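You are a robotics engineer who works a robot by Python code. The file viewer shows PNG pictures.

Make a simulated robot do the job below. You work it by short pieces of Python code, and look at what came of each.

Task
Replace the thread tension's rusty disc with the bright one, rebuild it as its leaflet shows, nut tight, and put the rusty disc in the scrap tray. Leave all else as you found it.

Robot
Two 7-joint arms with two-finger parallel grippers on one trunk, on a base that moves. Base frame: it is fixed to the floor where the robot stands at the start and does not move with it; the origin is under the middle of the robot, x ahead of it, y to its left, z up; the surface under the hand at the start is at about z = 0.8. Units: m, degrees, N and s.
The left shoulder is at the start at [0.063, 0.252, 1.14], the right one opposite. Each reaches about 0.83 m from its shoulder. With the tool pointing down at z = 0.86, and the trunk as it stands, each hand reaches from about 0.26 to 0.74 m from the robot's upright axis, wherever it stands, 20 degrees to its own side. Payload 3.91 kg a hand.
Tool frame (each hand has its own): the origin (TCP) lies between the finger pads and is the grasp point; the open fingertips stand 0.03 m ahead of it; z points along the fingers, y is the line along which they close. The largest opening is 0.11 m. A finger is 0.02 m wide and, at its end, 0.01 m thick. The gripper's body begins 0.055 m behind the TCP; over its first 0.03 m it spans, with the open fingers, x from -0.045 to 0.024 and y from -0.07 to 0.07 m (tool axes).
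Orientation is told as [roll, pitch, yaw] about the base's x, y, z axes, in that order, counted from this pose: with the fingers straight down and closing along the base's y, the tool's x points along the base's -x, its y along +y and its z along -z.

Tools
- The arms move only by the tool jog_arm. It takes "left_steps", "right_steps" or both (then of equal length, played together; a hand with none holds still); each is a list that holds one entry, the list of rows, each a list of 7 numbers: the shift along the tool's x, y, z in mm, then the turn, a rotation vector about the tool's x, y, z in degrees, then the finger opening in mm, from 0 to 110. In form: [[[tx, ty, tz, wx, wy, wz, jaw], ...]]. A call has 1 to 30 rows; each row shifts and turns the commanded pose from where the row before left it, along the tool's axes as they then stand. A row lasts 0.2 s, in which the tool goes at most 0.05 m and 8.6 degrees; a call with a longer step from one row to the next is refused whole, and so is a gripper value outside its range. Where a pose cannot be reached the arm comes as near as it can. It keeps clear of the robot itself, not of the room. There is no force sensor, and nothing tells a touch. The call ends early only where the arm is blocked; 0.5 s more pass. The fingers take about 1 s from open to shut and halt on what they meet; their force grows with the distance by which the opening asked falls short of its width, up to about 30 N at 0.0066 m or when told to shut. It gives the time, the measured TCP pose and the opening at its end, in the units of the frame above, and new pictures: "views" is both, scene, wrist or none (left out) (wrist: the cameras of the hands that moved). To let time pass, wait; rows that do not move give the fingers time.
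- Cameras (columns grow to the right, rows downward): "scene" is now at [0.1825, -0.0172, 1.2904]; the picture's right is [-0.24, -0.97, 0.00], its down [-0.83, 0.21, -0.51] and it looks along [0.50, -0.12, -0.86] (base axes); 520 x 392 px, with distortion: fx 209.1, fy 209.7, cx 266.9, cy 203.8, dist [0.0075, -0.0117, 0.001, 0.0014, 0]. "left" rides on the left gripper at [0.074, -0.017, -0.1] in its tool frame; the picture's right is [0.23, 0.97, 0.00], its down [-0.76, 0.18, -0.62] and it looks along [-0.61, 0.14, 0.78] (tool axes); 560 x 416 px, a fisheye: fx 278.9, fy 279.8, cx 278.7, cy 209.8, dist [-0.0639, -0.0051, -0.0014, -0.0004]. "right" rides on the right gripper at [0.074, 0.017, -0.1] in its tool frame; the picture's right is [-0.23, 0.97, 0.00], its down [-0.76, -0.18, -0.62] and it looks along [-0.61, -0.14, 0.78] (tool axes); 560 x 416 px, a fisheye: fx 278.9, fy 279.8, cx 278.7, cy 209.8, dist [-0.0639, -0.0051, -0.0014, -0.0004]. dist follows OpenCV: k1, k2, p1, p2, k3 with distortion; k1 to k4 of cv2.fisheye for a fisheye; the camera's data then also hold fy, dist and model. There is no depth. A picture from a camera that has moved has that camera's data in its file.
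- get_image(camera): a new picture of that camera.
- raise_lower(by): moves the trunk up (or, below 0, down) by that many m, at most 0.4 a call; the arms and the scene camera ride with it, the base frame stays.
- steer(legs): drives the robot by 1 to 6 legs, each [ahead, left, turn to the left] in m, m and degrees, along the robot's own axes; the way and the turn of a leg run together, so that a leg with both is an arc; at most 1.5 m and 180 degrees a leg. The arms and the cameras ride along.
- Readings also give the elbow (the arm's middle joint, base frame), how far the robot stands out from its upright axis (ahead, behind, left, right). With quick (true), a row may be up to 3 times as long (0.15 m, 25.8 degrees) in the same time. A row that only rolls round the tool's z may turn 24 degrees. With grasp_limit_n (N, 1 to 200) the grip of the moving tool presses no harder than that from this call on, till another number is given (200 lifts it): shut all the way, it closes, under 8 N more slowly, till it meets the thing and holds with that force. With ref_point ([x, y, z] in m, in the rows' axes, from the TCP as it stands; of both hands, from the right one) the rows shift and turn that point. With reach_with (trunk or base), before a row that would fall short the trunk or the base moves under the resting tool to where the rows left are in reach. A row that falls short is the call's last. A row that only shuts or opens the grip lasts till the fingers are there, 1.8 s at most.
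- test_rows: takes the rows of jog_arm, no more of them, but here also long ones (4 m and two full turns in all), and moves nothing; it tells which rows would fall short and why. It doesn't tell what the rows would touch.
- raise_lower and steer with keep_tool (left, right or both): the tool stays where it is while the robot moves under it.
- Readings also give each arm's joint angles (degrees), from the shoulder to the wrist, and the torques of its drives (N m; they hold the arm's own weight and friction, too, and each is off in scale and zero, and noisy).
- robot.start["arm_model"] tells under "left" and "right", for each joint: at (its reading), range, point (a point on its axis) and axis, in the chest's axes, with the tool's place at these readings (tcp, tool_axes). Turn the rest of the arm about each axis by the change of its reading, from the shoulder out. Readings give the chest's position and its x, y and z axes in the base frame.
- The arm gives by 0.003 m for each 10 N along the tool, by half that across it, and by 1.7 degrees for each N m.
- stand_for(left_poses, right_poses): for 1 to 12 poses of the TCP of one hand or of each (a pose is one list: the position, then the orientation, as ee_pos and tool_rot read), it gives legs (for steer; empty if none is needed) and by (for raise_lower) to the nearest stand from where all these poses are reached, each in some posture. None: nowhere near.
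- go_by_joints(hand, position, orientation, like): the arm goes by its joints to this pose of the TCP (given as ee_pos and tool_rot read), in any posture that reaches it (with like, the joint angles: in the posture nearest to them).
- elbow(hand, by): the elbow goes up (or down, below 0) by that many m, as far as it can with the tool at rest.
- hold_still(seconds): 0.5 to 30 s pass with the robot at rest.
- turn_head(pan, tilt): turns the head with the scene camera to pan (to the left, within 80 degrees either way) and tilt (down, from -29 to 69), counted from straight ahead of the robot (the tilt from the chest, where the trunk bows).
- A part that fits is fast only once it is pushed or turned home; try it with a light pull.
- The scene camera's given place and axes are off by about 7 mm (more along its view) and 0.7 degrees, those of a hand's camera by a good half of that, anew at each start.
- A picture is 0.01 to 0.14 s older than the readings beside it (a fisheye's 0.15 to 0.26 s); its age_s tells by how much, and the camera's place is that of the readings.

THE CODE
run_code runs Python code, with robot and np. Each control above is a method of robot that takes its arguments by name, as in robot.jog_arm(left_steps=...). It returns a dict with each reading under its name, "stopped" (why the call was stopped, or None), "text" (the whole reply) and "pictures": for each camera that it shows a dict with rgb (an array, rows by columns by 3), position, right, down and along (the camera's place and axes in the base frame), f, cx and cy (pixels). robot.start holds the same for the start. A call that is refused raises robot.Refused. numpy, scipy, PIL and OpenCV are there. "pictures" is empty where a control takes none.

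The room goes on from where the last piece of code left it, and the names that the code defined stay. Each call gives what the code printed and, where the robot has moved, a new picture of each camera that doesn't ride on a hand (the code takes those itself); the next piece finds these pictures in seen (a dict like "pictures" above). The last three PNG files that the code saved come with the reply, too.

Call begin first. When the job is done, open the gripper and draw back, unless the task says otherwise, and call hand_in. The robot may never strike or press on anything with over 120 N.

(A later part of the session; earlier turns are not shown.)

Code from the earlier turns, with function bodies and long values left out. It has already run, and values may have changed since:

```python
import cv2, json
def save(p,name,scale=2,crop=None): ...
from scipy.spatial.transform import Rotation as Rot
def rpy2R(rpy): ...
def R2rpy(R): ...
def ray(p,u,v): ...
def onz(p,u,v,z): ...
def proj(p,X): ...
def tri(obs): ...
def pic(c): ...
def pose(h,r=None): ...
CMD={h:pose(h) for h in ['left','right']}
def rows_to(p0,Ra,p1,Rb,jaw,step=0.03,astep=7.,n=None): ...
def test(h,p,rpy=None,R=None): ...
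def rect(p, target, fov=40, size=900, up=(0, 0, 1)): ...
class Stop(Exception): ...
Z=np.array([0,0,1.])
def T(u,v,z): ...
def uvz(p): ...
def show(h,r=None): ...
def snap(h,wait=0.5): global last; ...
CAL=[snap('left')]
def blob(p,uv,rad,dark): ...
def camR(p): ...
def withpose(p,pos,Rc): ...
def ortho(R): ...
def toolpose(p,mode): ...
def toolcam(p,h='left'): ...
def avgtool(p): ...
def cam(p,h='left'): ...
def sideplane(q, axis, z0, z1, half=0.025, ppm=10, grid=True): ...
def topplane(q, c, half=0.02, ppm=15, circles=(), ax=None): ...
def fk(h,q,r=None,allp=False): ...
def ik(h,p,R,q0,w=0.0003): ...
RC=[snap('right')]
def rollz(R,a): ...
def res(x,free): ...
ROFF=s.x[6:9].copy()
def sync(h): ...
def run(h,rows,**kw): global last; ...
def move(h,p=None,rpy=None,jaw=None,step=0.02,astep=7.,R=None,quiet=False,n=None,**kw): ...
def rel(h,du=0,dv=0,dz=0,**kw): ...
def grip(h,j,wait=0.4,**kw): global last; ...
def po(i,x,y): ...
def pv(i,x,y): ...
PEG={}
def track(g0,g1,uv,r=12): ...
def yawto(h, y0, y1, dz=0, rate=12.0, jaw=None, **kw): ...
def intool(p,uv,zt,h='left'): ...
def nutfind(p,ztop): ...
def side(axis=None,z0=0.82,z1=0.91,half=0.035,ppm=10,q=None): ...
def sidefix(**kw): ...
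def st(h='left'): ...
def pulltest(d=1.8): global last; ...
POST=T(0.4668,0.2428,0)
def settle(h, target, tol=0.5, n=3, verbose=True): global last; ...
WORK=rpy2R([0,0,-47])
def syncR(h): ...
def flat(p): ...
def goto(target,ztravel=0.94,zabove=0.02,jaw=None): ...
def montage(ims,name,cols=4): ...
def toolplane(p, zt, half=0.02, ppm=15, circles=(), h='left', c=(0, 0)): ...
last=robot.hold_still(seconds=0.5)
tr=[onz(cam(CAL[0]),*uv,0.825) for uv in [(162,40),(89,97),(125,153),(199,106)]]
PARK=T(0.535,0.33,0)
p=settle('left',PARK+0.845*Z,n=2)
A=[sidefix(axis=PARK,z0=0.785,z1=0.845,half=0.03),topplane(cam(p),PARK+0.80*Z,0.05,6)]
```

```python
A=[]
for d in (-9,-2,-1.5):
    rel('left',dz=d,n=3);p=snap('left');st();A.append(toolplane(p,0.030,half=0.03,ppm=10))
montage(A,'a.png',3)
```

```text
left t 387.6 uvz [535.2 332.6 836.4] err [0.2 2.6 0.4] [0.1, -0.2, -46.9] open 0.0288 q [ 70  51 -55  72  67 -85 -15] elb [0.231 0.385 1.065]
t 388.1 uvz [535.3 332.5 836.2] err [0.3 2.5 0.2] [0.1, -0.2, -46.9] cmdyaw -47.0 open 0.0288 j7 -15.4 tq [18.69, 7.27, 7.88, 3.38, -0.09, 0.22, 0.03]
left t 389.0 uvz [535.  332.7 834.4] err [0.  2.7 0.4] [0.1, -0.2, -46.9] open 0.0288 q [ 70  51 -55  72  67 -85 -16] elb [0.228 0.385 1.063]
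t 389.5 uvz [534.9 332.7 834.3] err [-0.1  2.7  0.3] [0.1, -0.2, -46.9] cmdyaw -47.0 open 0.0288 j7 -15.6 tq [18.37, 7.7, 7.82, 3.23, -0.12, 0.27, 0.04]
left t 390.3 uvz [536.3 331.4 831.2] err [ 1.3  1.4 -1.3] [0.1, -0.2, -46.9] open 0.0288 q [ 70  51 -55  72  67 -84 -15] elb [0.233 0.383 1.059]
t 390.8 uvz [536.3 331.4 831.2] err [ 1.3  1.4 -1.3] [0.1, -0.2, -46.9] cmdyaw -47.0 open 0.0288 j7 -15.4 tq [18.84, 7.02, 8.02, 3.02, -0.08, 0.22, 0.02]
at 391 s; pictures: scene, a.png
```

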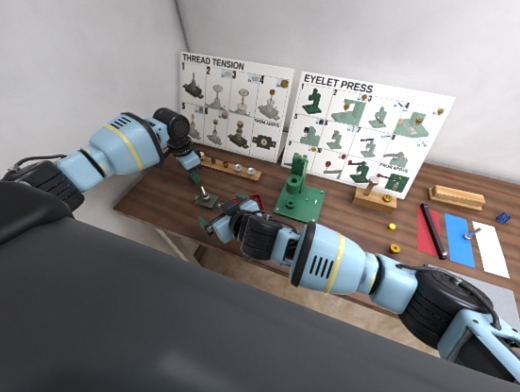

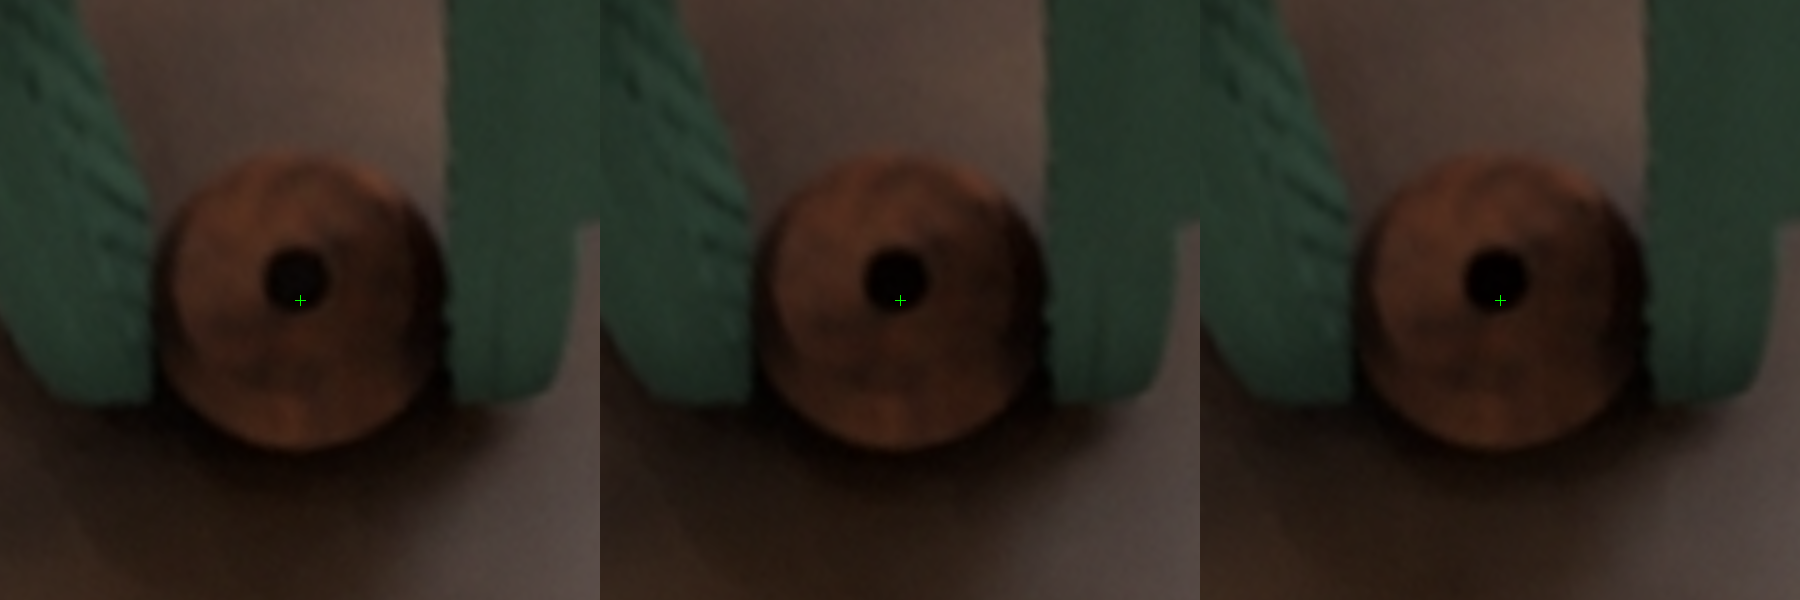

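```python
rel('left',dz=-1.0,n=2);p=snap('left');ZPARK=cam(p)['tp'].copy();print(uvz(ZPARK)*1000)
run('left',[[0,0,0,0,0,0,33]]);run('left',[[0,0,0,0,0,0,39]]);p=snap('left')
A=[toolplane(p,0.030,half=0.03,ppm=10)]
rel('left',dz=25,n=4);p=snap('left');A.append(topplane(cam(p),flat(ZPARK)+0.8025*Z,0.03,10,[0.0148]))
S2=flat(PEG[2])+T(0.0003,0,0)
goto(S2+0.875*Z,jaw=39,zabove=0.0,ztravel=0.92)
p=settle('left',S2+0.868*Z,n=2);A.append(topplane(cam(p),S2+0.8232*Z,0.03,10,[0.0148]))
move('left',S2+0.849*Z,step=0.005)
p=settle('left',S2+0.849*Z,n=1)
A+=[toolplane(p,0.0258,circles=[0.0148]),sidefix(axis=PEG[2],z0=0.80,z1=0.86,half=0.03)]
montage(A,'a.png',3)
```

```text
left t 391.4 uvz [534.6 331.3 830.9] err [-0.4  1.3 -0.6] [0.1, -0.2, -46.9] open 0.0288 q [ 70  51 -55  72  67 -84 -15] elb [0.233 0.383 1.059]
[534.93680173 331.71412092 830.74087305]
left t 395.0 uvz [537.5 332.  855.9] err [ 2.5  2.  -0.6] [0.0, -0.2, -46.9] open 0.0389 q [ 72  52 -54  74  67 -87 -15] elb [0.233 0.386 1.071]
settled [620.6 201.  869. ] err [-0.4 -0.3  1. ] [  0.04  -0.14 -46.96]
left t 403.3 uvz [621.  199.7 850.3] err [ 0.  -1.6  1.3] [0.2, -0.1, -47.1] open 0.0389 q [ 81  28 -58  53  60 -88 -11] elb [0.322 0.272 1.065]
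settled [621.8 202.4 849.6] err [0.8 1.1 0.6] [  0.04  -0.2  -46.98]
at 405 s; pictures: scene, a.png
```

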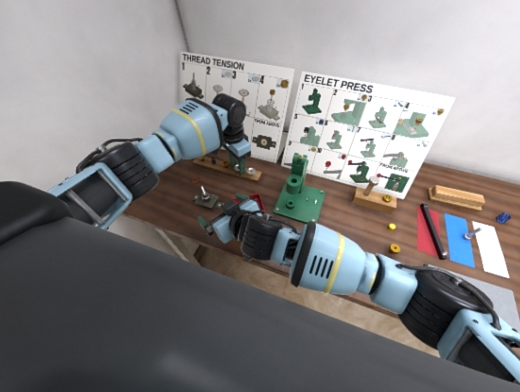

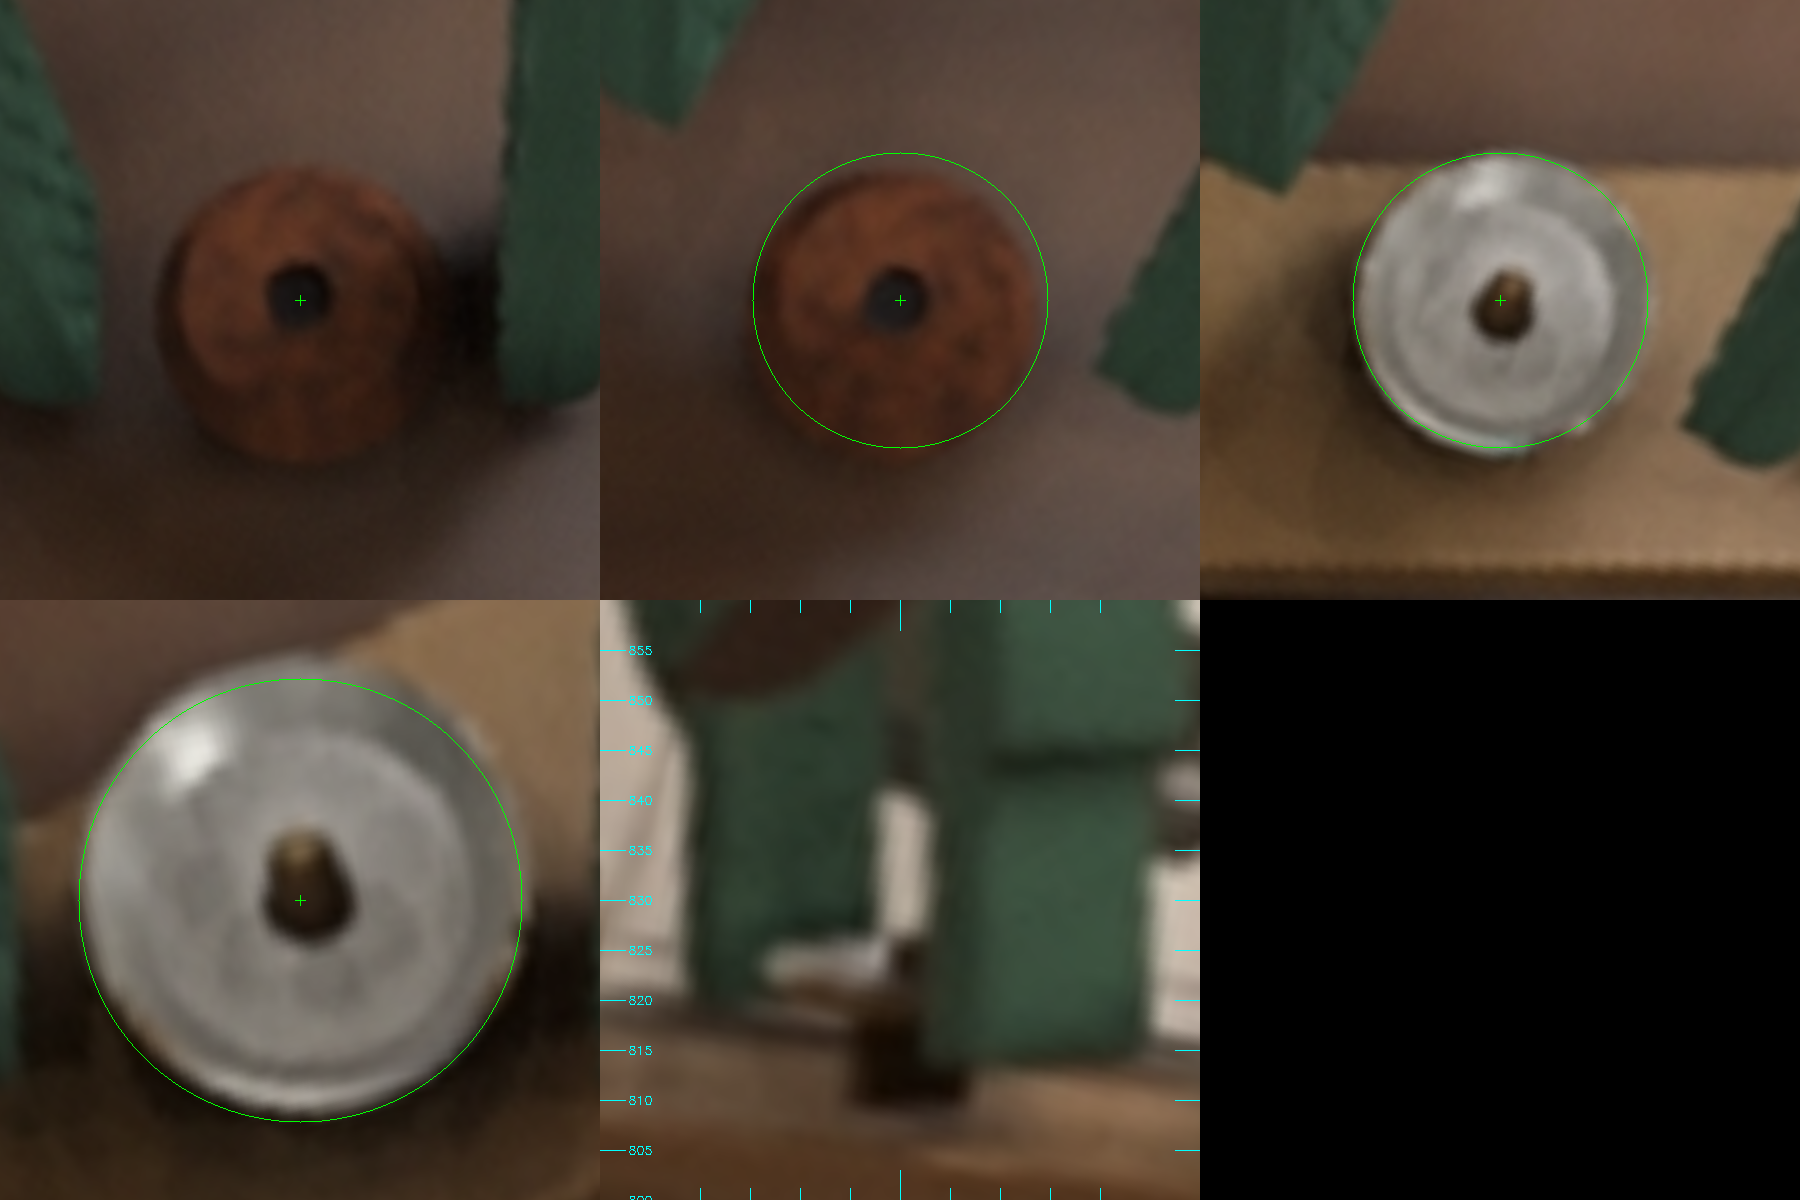

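```python
rel('left',0.1,-0.5,0,quiet=True)
grip('left',34,wait=0)
grip('left',0,grasp_limit_n=7,wait=1.0)
p=snap('left');print(uvz(cam(p)['tp'])*1000)
rel('left',dz=15,n=6,quiet=True);rel('left',dz=70)
p=snap('left');montage([toolplane(p,0.026,circles=[0.0148]),toolplane(p,0.028,circles=[0.0033])],'a.png',2)
HD=T(0.445,0.15,0.945)   # disc centre at the handover
ZR=T(0.5,np.sqrt(3)/2,0)
RH=rpy2R([0,-90,43]);print(RH.round(3))
qr=last['right_joint angles']
for back in (0.08,0.024):
    for a in (0,-90,-180):
        print(back,a,ik('right',HD-back*ZR,rollz(RH,a),np.array(qr)+[0,0,0,0,0,0,a]))
test('right',HD-0.09*ZR,R=RH)
```

```text
left opening 0.0361 uvz [621.8 199.5 848.9] tq [23.17, 2.6, 6.3, 3.99, -0.09, 0.23, 0.07]
left opening 0.0292 uvz [619.9 201.  848.6] tq [21.83, 2.2, 6.16, 4.08, 0.1, 0.27, 0.07]
[620.3138737  201.15332456 848.67829729]
left t 411.3 uvz [621.4 202.1 935. ] err [0.3 1.3 1. ] [0.0, -0.2, -47.1] open 0.0292 q [ 87  32 -57  61  63 -97  -8] elb [0.325 0.293 1.099]
[[-0.    -0.682  0.731]
 [-0.     0.731  0.682]
 [-1.    -0.    -0.   ]]
0.08 0 (array([ 46.,   6., -68., 100., -17., -18.,  43.]), np.float64(0.0), array([ 0.205, -0.371,  0.902]), array([ 0.31 , -0.084,  0.945]))
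0.08 -90 (array([ 46.,   6., -68., 100., -17., -18., -47.]), np.float64(0.0), array([ 0.205, -0.371,  0.902]), array([ 0.31 , -0.084,  0.945]))
0.08 -180 (array([  46.,    6.,  -68.,   99.,  -17.,  -18., -137.]), np.float64(0.0), array([ 0.204, -0.371,  0.902]), array([ 0.31 , -0.084,  0.945]))
0.024 0 (array([ 49.,  -3., -67.,  87., -16., -15.,  41.]), np.float64(0.0), array([ 0.219, -0.319,  0.914]), array([ 0.338, -0.035,  0.945]))
0.024 -90 (array([ 49.,  -3., -67.,  87., -16., -14., -49.]), np.float64(0.0), array([ 0.219, -0.319,  0.914]), array([ 0.338, -0.035,  0.945]))
0.024 -180 (array([  49.,   -3.,  -67.,   87.,  -16.,  -14., -139.]), np.float64(0.0), array([ 0.219, -0.319,  0.914]), array([ 0.338, -0.035,  0.945]))
every row is in reach
at 412 s; pictures: scene, a.png
```

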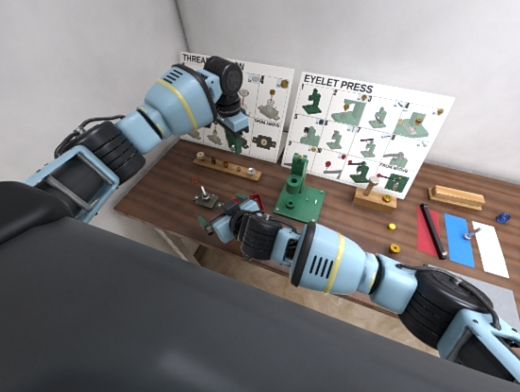

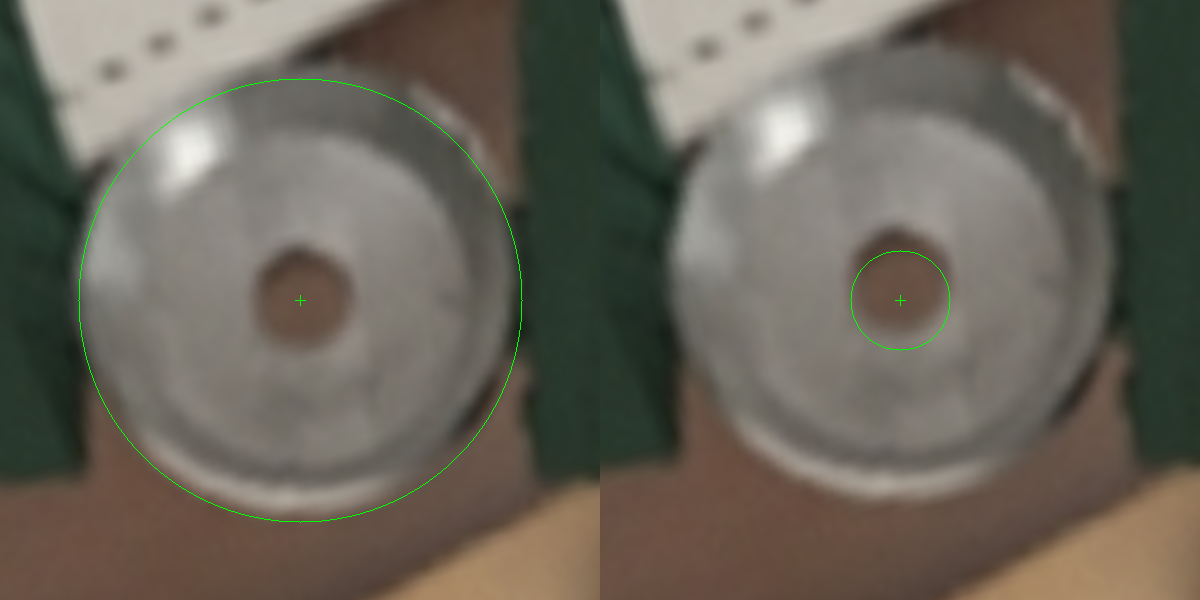

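```python
X,e=tri([(cam(RC[0],'right'),30,161),(cam(CAL[0]),7,193)]);print('press head',uvz(X),e)
HD=T(0.44,0.155,0.945)
syncR('right')
move('right',T(0.405,0.11,0.93),[0,-72,43],step=0.012,astep=4)
move('right',HD-0.10*ZR,R=RH,jaw=56,step=0.012,astep=4)
ZD=0.0262
move('left',T(0.53,0.23,0.975),R=WORK)
move('left',HD+ZD*Z,R=WORK,step=0.015)
pl=settle('left',HD+ZD*Z,n=1);pr=snap('right')
save(pl,'left.png',2);save(pr,'right.png',2)
```

```text
press head [ 0.53063333 -0.01399313  0.92962635] [np.float64(0.02), np.float64(0.02)]
right t 413.8 uvz [406.4 109.4 931.9] err [ 1.4 -0.6  1.9] [-0.2, -72.1, 43.3] open 0.1098 q [ 67   4 -85  98  -2 -39  52] elb [ 0.291 -0.354  0.973]
right t 415.2 uvz [390.8  67.8 946. ] err [ 0.8 -0.6  1. ] [-68.6, -90.0, 112.0] open 0.0557 q [ 49  10 -73 104 -26 -21  56] elb [ 0.216 -0.392  0.911]
left t 416.9 uvz [529.9 231.1 976.1] err [-0.1  1.1  1.1] [0.0, -0.3, -47.1] open 0.0292 q [  80   48  -51   91   70 -105    3] elb [0.266 0.37  1.093]
left t 419.0 uvz [438.4 155.8 971.2] err [-1.6  0.8  0. ] [-0.1, 0.0, -46.9] open 0.0292 q [  81   53  -60  115   77 -103   26] elb [0.247 0.391 1.103]
settled [439.5 154.9 971.7] err [-0.5 -0.1  0.5] [ -0.23  -0.03 -47.09]
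at 421 s; pictures: scene, left.png, right.png
```

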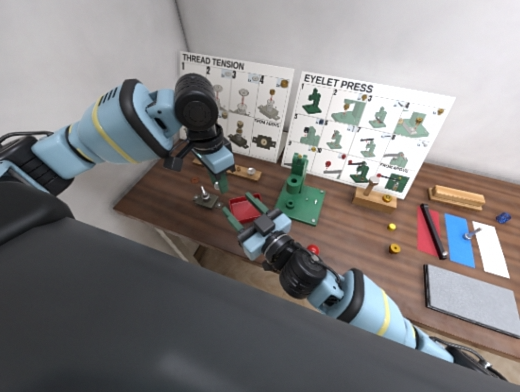

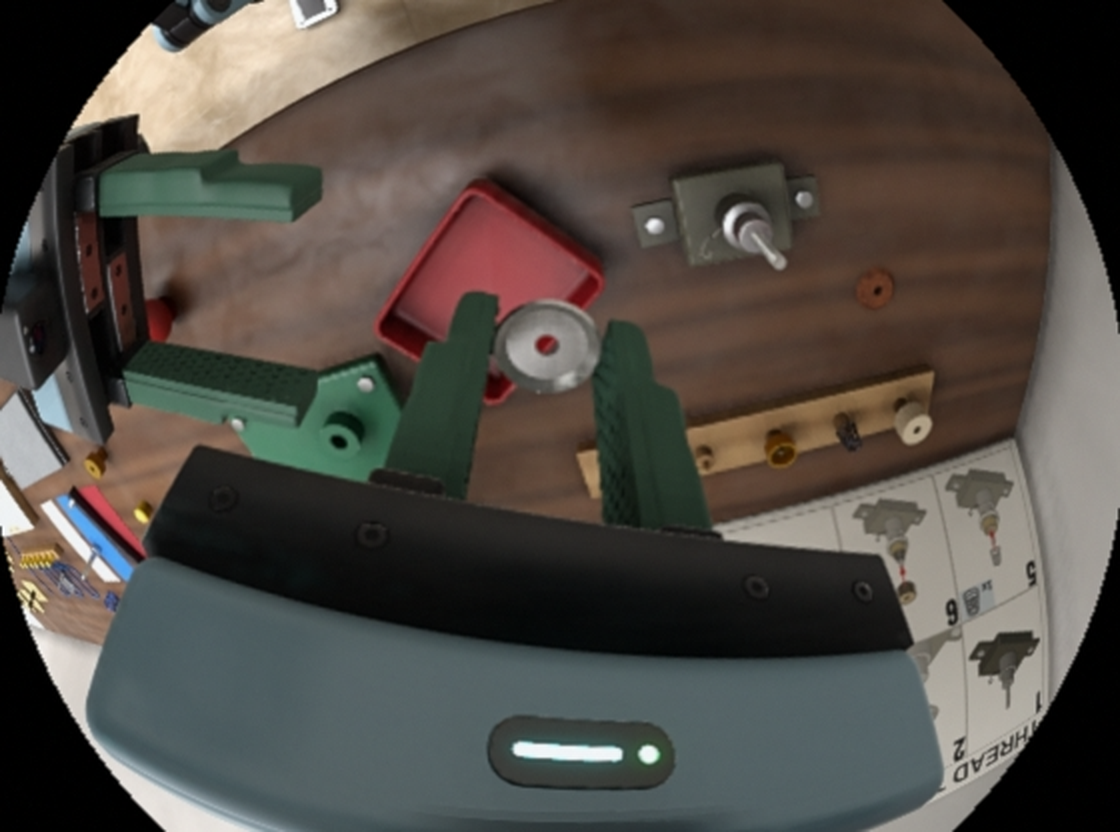

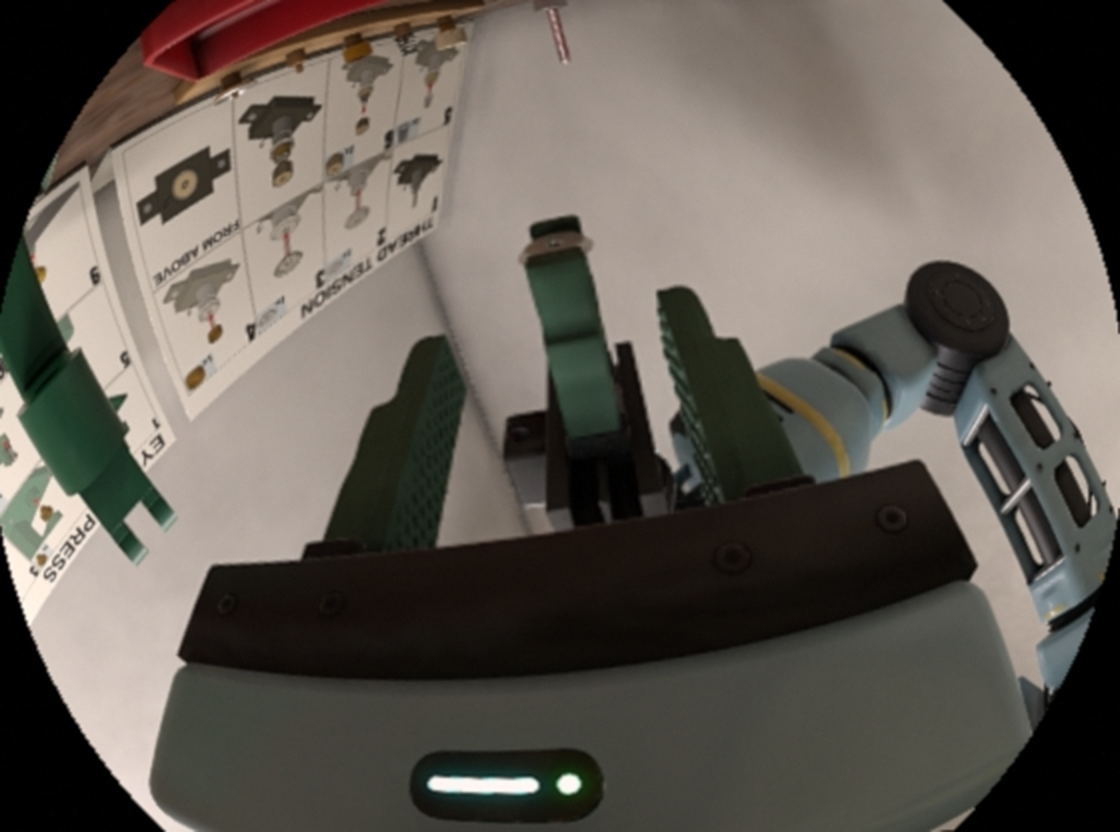

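```python
test('right',HD-0.023*ZR,R=RH)
move('right',HD-0.06*ZR,R=RH,step=0.008)
def relview():
    pl=snap('left');pr=snap('right',0);ql=cam(pl);qr=cam(pr,'right')
    return pl,pr,ql,qr
def overlay(q,pts,center,half=60,k=6):
    c=np.round(proj(q,center)[0]).astype(int)
    im=cv2.resize(q['rgb'],None,fx=k,fy=k,interpolation=cv2.INTER_CUBIC)
    for x in proj(q,pts): cv2.drawMarker(im,tuple(np.round(x*k+(k-1)/2).astype(int)),(255,0,0),cv2.MARKER_CROSS,11)
    return im[(c[1]-half)*k:(c[1]+half)*k,(c[0]-int(half*1.3))*k:(c[0]+int(half*1.3))*k]
def tips(q):
    o=q['open']/2+0.0012
    return np.array([q['tp']+q['tR']@[sx*0.0097,sy*o,0.03] for sx in (-1,1) for sy in (-1,1)])
pl,pr,ql,qr=relview()
D=ql['tp']+ql['tR']@[0,0,ZD]
print('disc in right tool',(qr['tR'].T@(D+ROFF-qr['tp'])*1000).round(1),'relrot',Rot.from_matrix(qr['tR'].T@RH).as_rotvec(degrees=True).round(2))
montage([overlay(ql,np.vstack([tips(qr)-ROFF,D]),D-0.015*ZR),overlay(qr,np.vstack([tips(ql),D])+ROFF,D)],'a.png',2)
```

```text
every row is in reach
right t 422.4 uvz [411.8 100.7 947.6] err [ 1.8 -2.4  2.6] [-44.0, -90.0, 87.1] open 0.0557 q [ 51   4 -73  96 -26 -19  56] elb [ 0.229 -0.359  0.913]
disc in right tool [ 1.6  2.6 62.1] relrot [ 0.16 -0.1  -0.02]
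at 423 s; pictures: scene, a.png
```

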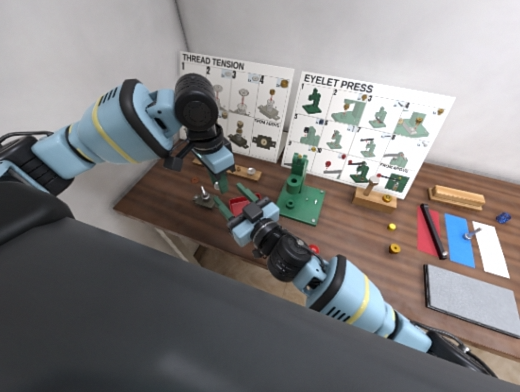

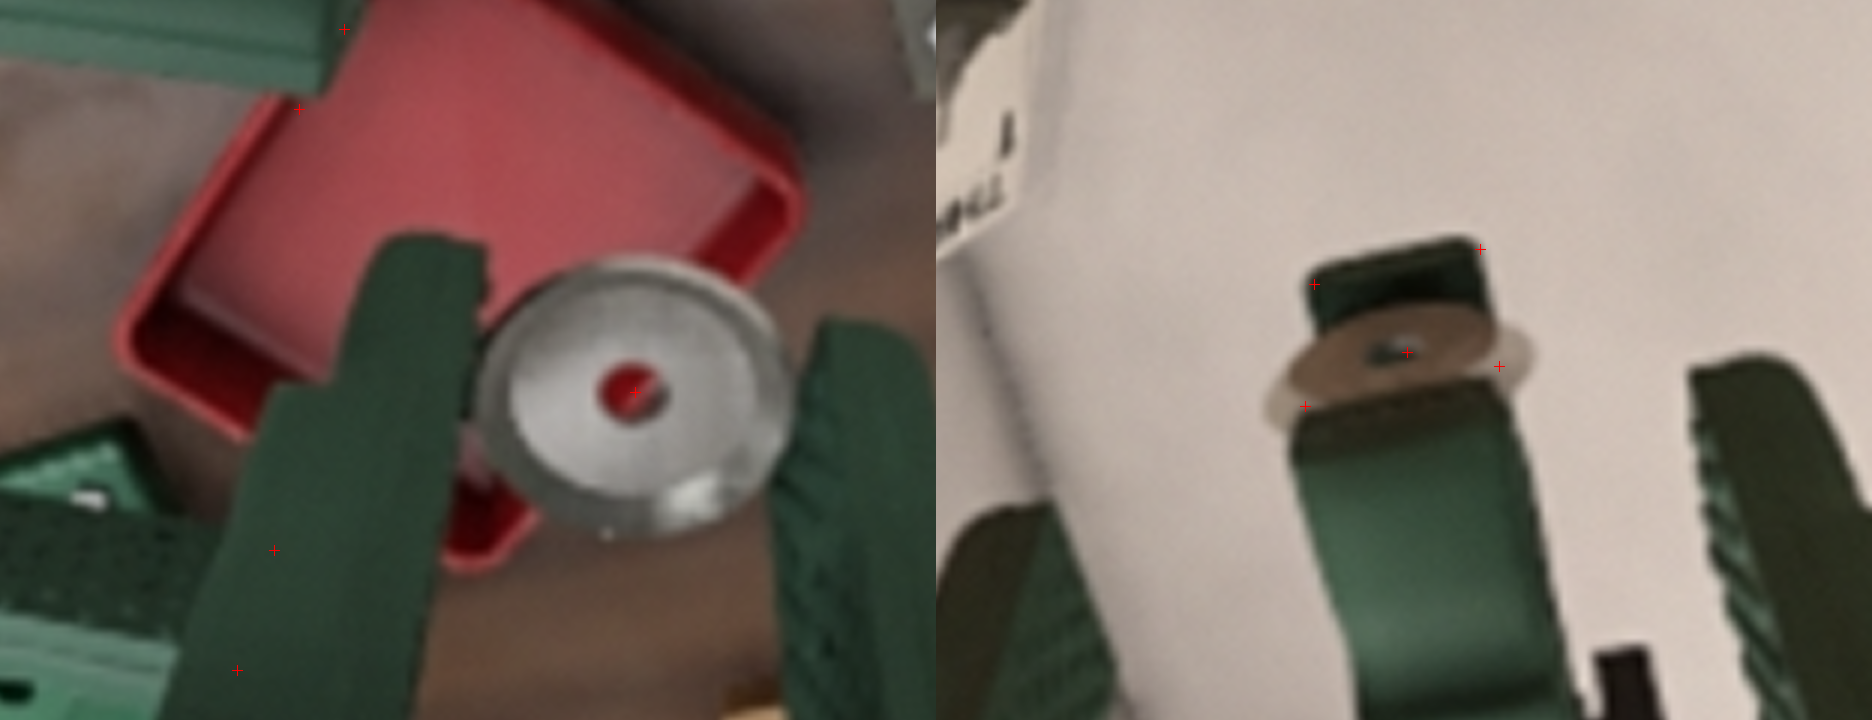

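```python
def tmove(h,dx=0,dy=0,dz=0,n=3,jaw=None):
    p,R=CMD[h];return move(h,p+R@np.array([dx,dy,dz])/1000,n=n,jaw=jaw)
tmove('right',1.6,1.0,37,n=8,jaw=46)
pl,pr,ql,qr=relview()
D=ql['tp']+ql['tR']@[0,0,ZD]
print('disc in right tool',(qr['tR'].T@(D+ROFF-qr['tp'])*1000).round(1))
def rplane(p,xt,zc=0.023,half=0.03,ppm=12,circles=()):
    # plane x_tool=xt of the right hand; up = +z tool, right = +y tool
    return topplane(toolcam(p,'right'),np.array([xt,0,zc]),half,ppm,circles,ax=(np.array([0,1.,0]),np.array([0,0,-1.])))
montage([toolplane(pl,0.0165,half=0.03,ppm=12),rplane(pr,0.0015,circles=[0.0033,0.0147])],'a.png',2)
```

```text
right t 424.8 uvz [429.5 133.7 945.4] err [ 1.8 -1.9  2. ] [-23.0, -90.0, 66.2] open 0.0456 q [ 53  -2 -72  86 -28 -16  58] elb [ 0.236 -0.323  0.924]
disc in right tool [-0.2  1.8 24.5]
at 425 s; pictures: scene, a.png
```

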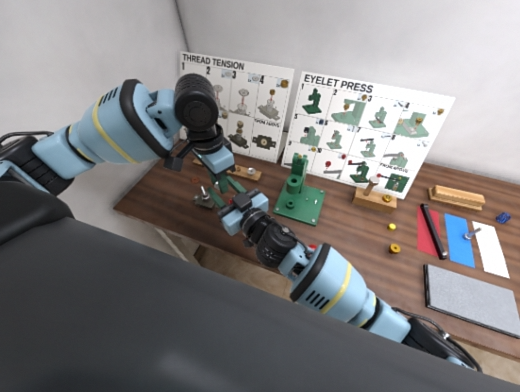

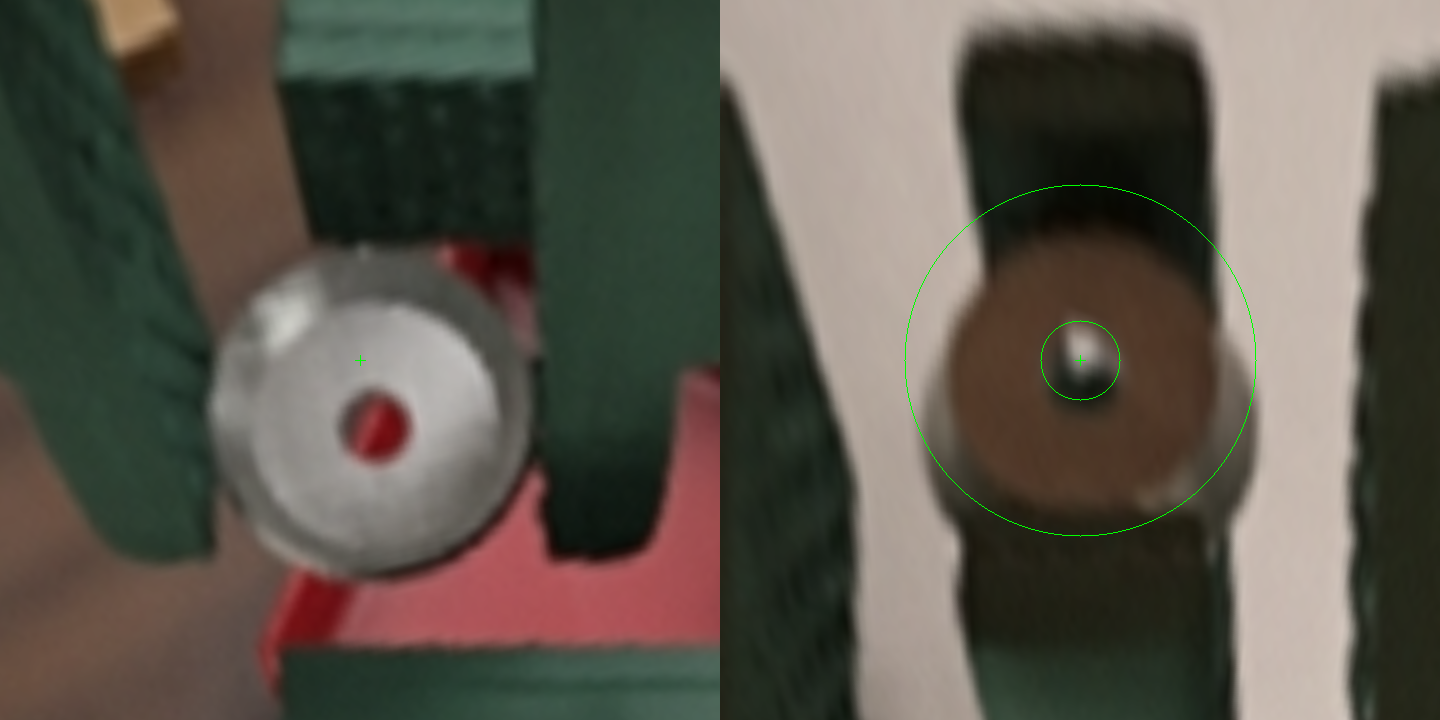

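```python
grip('right',35,wait=0)
grip('right',0,grasp_limit_n=7.5,wait=1.0)
pl,pr,ql,qr=relview();print(pl['open'],pr['open'])
montage([toolplane(pl,0.0262,half=0.03,ppm=12,circles=[0.0033]),rplane(pr,0.001,circles=[0.0033,0.0147])],'a.png',2)
```

```text
right opening 0.0345 uvz [429.4 133.6 945.5] tq [13.13, -8.72, 4.71, 5.99, -0.07, 0.59, 0.0]
right opening 0.0289 uvz [429.3 133.6 945.5] tq [13.24, -8.36, 4.94, 6.01, -0.1, 0.53, -0.01]
0.0292 0.0289
at 428 s; pictures: scene, a.png
```

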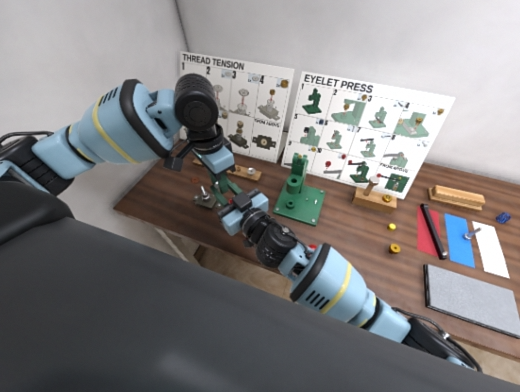

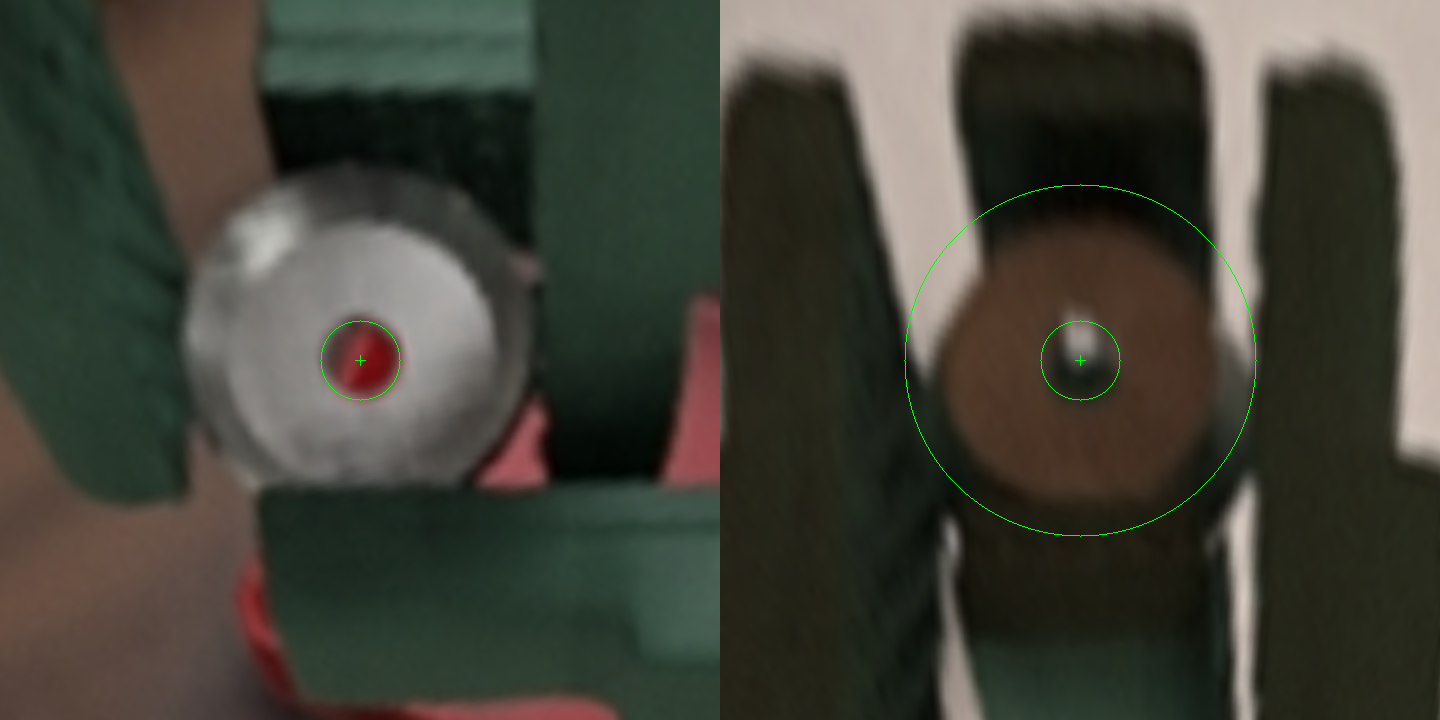

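```python
LH0=cam(pl)['tp'].copy();PL0=pl;PR0=pr
run('left',[[0,0,0,0,0,0,34]]);run('left',[[0,0,0,0,0,0,41]])
pl,pr,ql,qr=relview();print(pl['open'],pr['open'])
A=[toolplane(pl,0.0262,half=0.025,ppm=12,circles=[0.0033])]
assert pr['open']>0.026
rel('left',dz=15,n=5,quiet=True);rel('left',dz=40)
pr=snap('right');A.append(rplane(pr,0.001,half=0.025,circles=[0.0033,0.0147]))
rows=[[0,0,0,0,0,-7.5,0]]*24
print(robot.test_rows(right_steps=[rows])['text'])
run('right',rows);CMD['right']=(CMD['right'][0],rollz(CMD['right'][1],-180));show('right')
pl,pr,ql,qr=relview();print(pl['open'],pr['open'])
A+=[rplane(pr,0.001,half=0.025,circles=[0.0033,0.0147]),topplane(ql,LH0-ZD*Z,0.025,12,[0.0033,0.0147])]
montage(A,'a.png',2)
```

```text
0.0407 0.0289
left t 432.0 uvz [ 439.7  153.6 1027.1] err [-0.3 -1.4  0.9] [0.0, -0.2, -47.1] open 0.0407 q [  93   54  -65  115   85 -104   28] elb [0.259 0.393 1.144]
every row is in reach
right t 437.8 [0.4488, 0.0036, 0.9442] uvz [0.4281 0.1347 0.9442] [52.4, 89.7, -84.4] open 0.0289 q [96.9, -8.3, -122.4, 86.2, -42.4, -49.9, -48.8] elb [ 0.36  -0.29   1.111] stop None
0.0407 0.0289
at 438 s; pictures: scene, a.png
```

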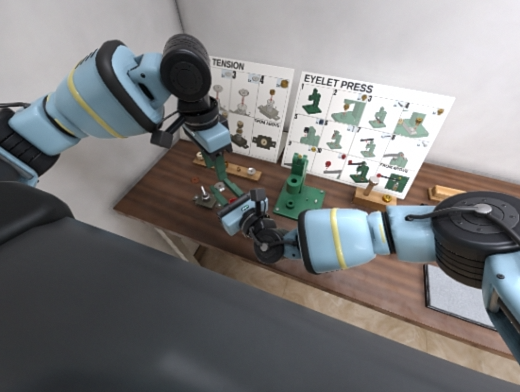

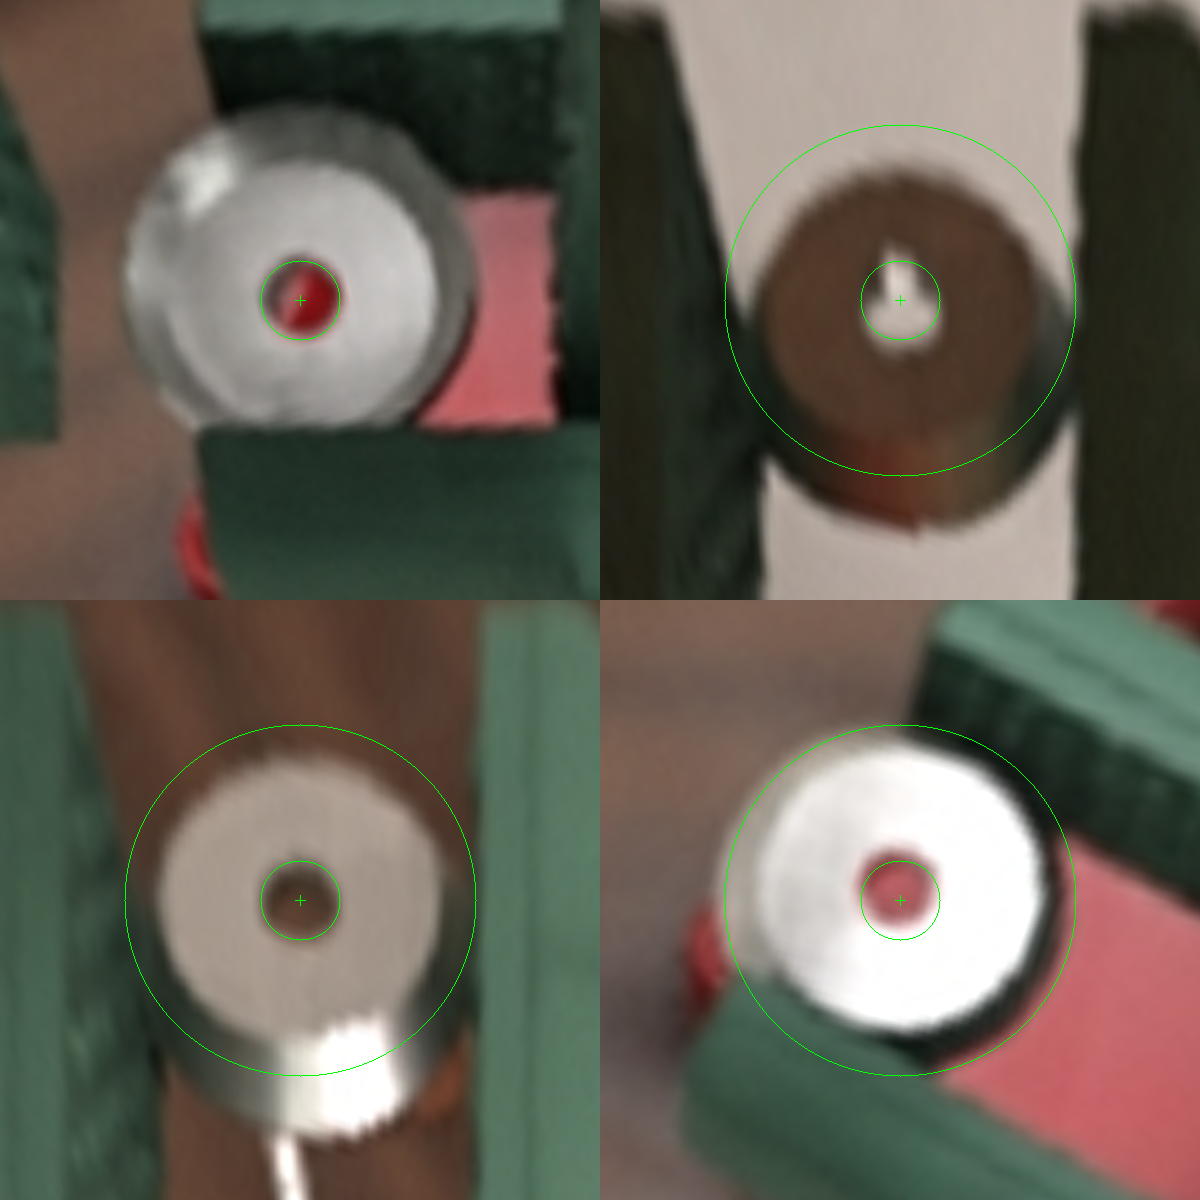

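```python
p=settle('left',LH0+0.021*Z,n=3,tol=0.6)
pl,pr,ql,qr=relview()
zt=ql['tp'][2]-(qr['tp'][2]+0.001);print('zt top',zt,'left in right tool',(qr['tR'].T@(ql['tp']+ROFF-qr['tp'])*1000).round(1))
montage([toolplane(pl,zt,half=0.03,ppm=12,circles=[0.0033,0.011]),toolplane(pl,zt-0.0087,half=0.03,ppm=12)],'a.png',2)
save(pr,'right.png',5,(200,100,380,260))
```

```text
settled [439.  155.1 991.6] err [-0.5  0.2 -1. ] [ -0.12  -0.17 -47.04]
zt top 0.04600056978136002 left in right tool [46.8 -1.2 23.7]
at 443 s; pictures: scene, a.png, right.png
```

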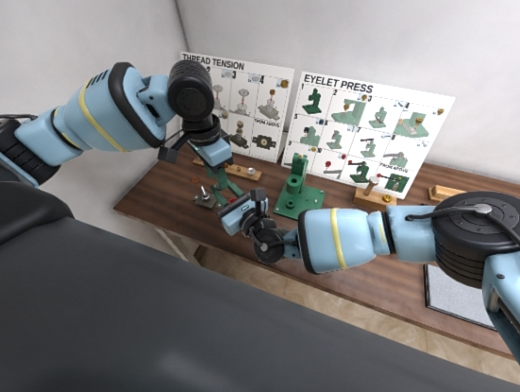

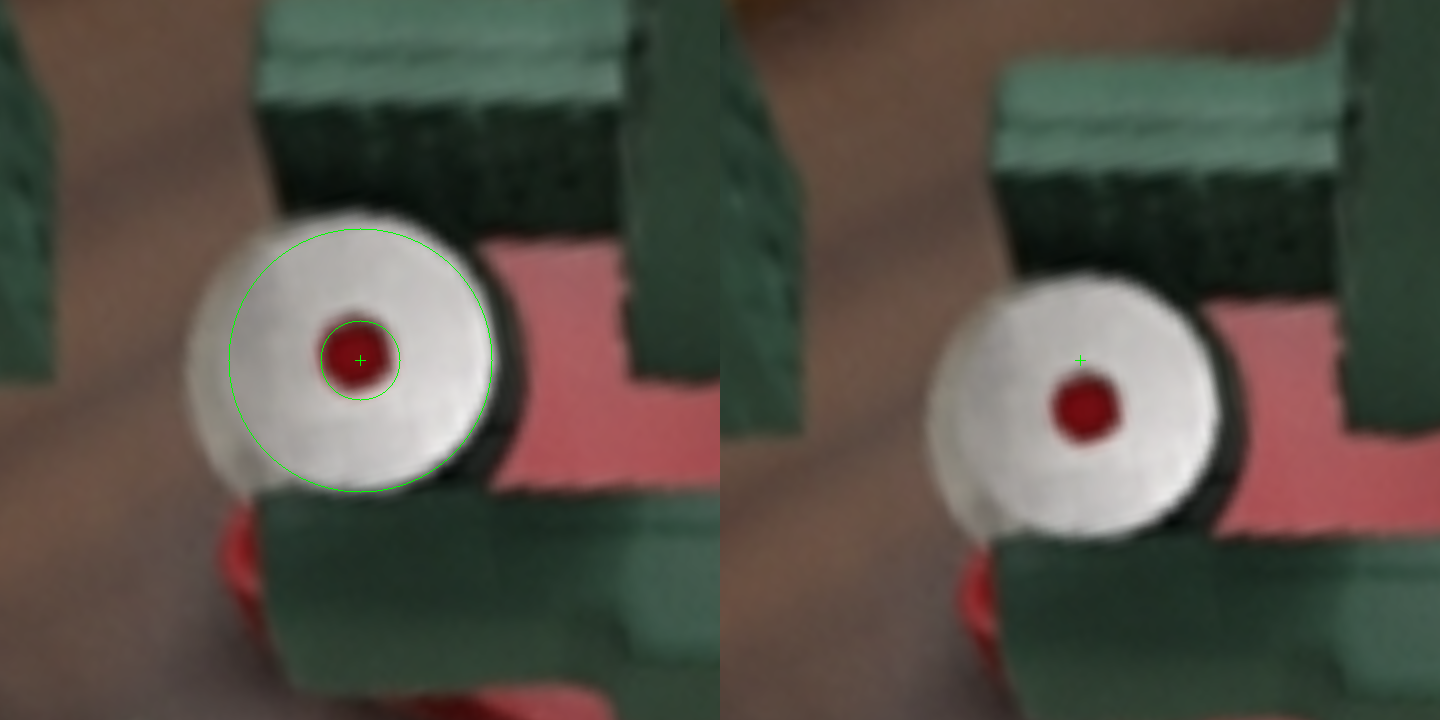

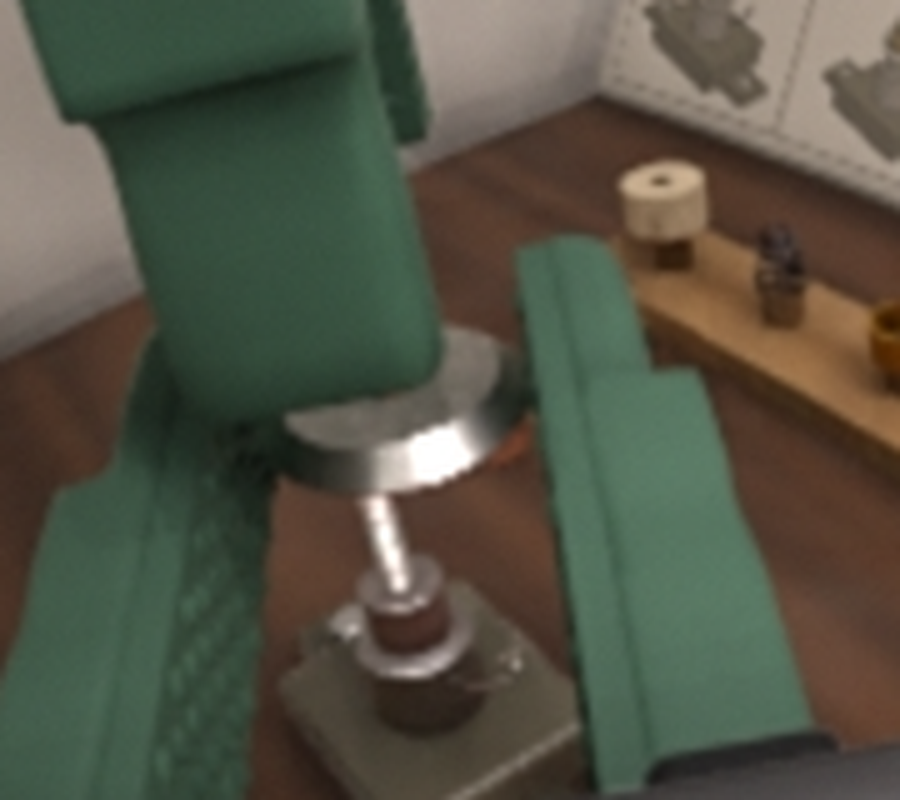

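```python
tmove('left',-0.4,0.3,21.3,n=7)
pl,pr,ql,qr=relview()
zt=ql['tp'][2]-(qr['tp'][2]+0.001);print('zt top',zt,'left in right tool',(qr['tR'].T@(ql['tp']+ROFF-qr['tp'])*1000).round(1))
montage([toolplane(pl,zt,half=0.03,ppm=12,circles=[0.0033,0.011]),toolplane(pl,zt-0.0087,half=0.03,ppm=12)],'a.png',2)
save(pr,'right.png',5,(200,100,380,260))
```

```text
left t 444.6 uvz [438.1 156.6 972.6] err [-2.   1.6  1.3] [-0.1, -0.1, -47.1] open 0.0407 q [ 86  55 -67 115  79 -98  27] elb [0.246 0.397 1.12 ]
zt top 0.026423013203667356 left in right tool [27.3 -2.6 24. ]
at 445 s; pictures: scene, a.png, right.png
```

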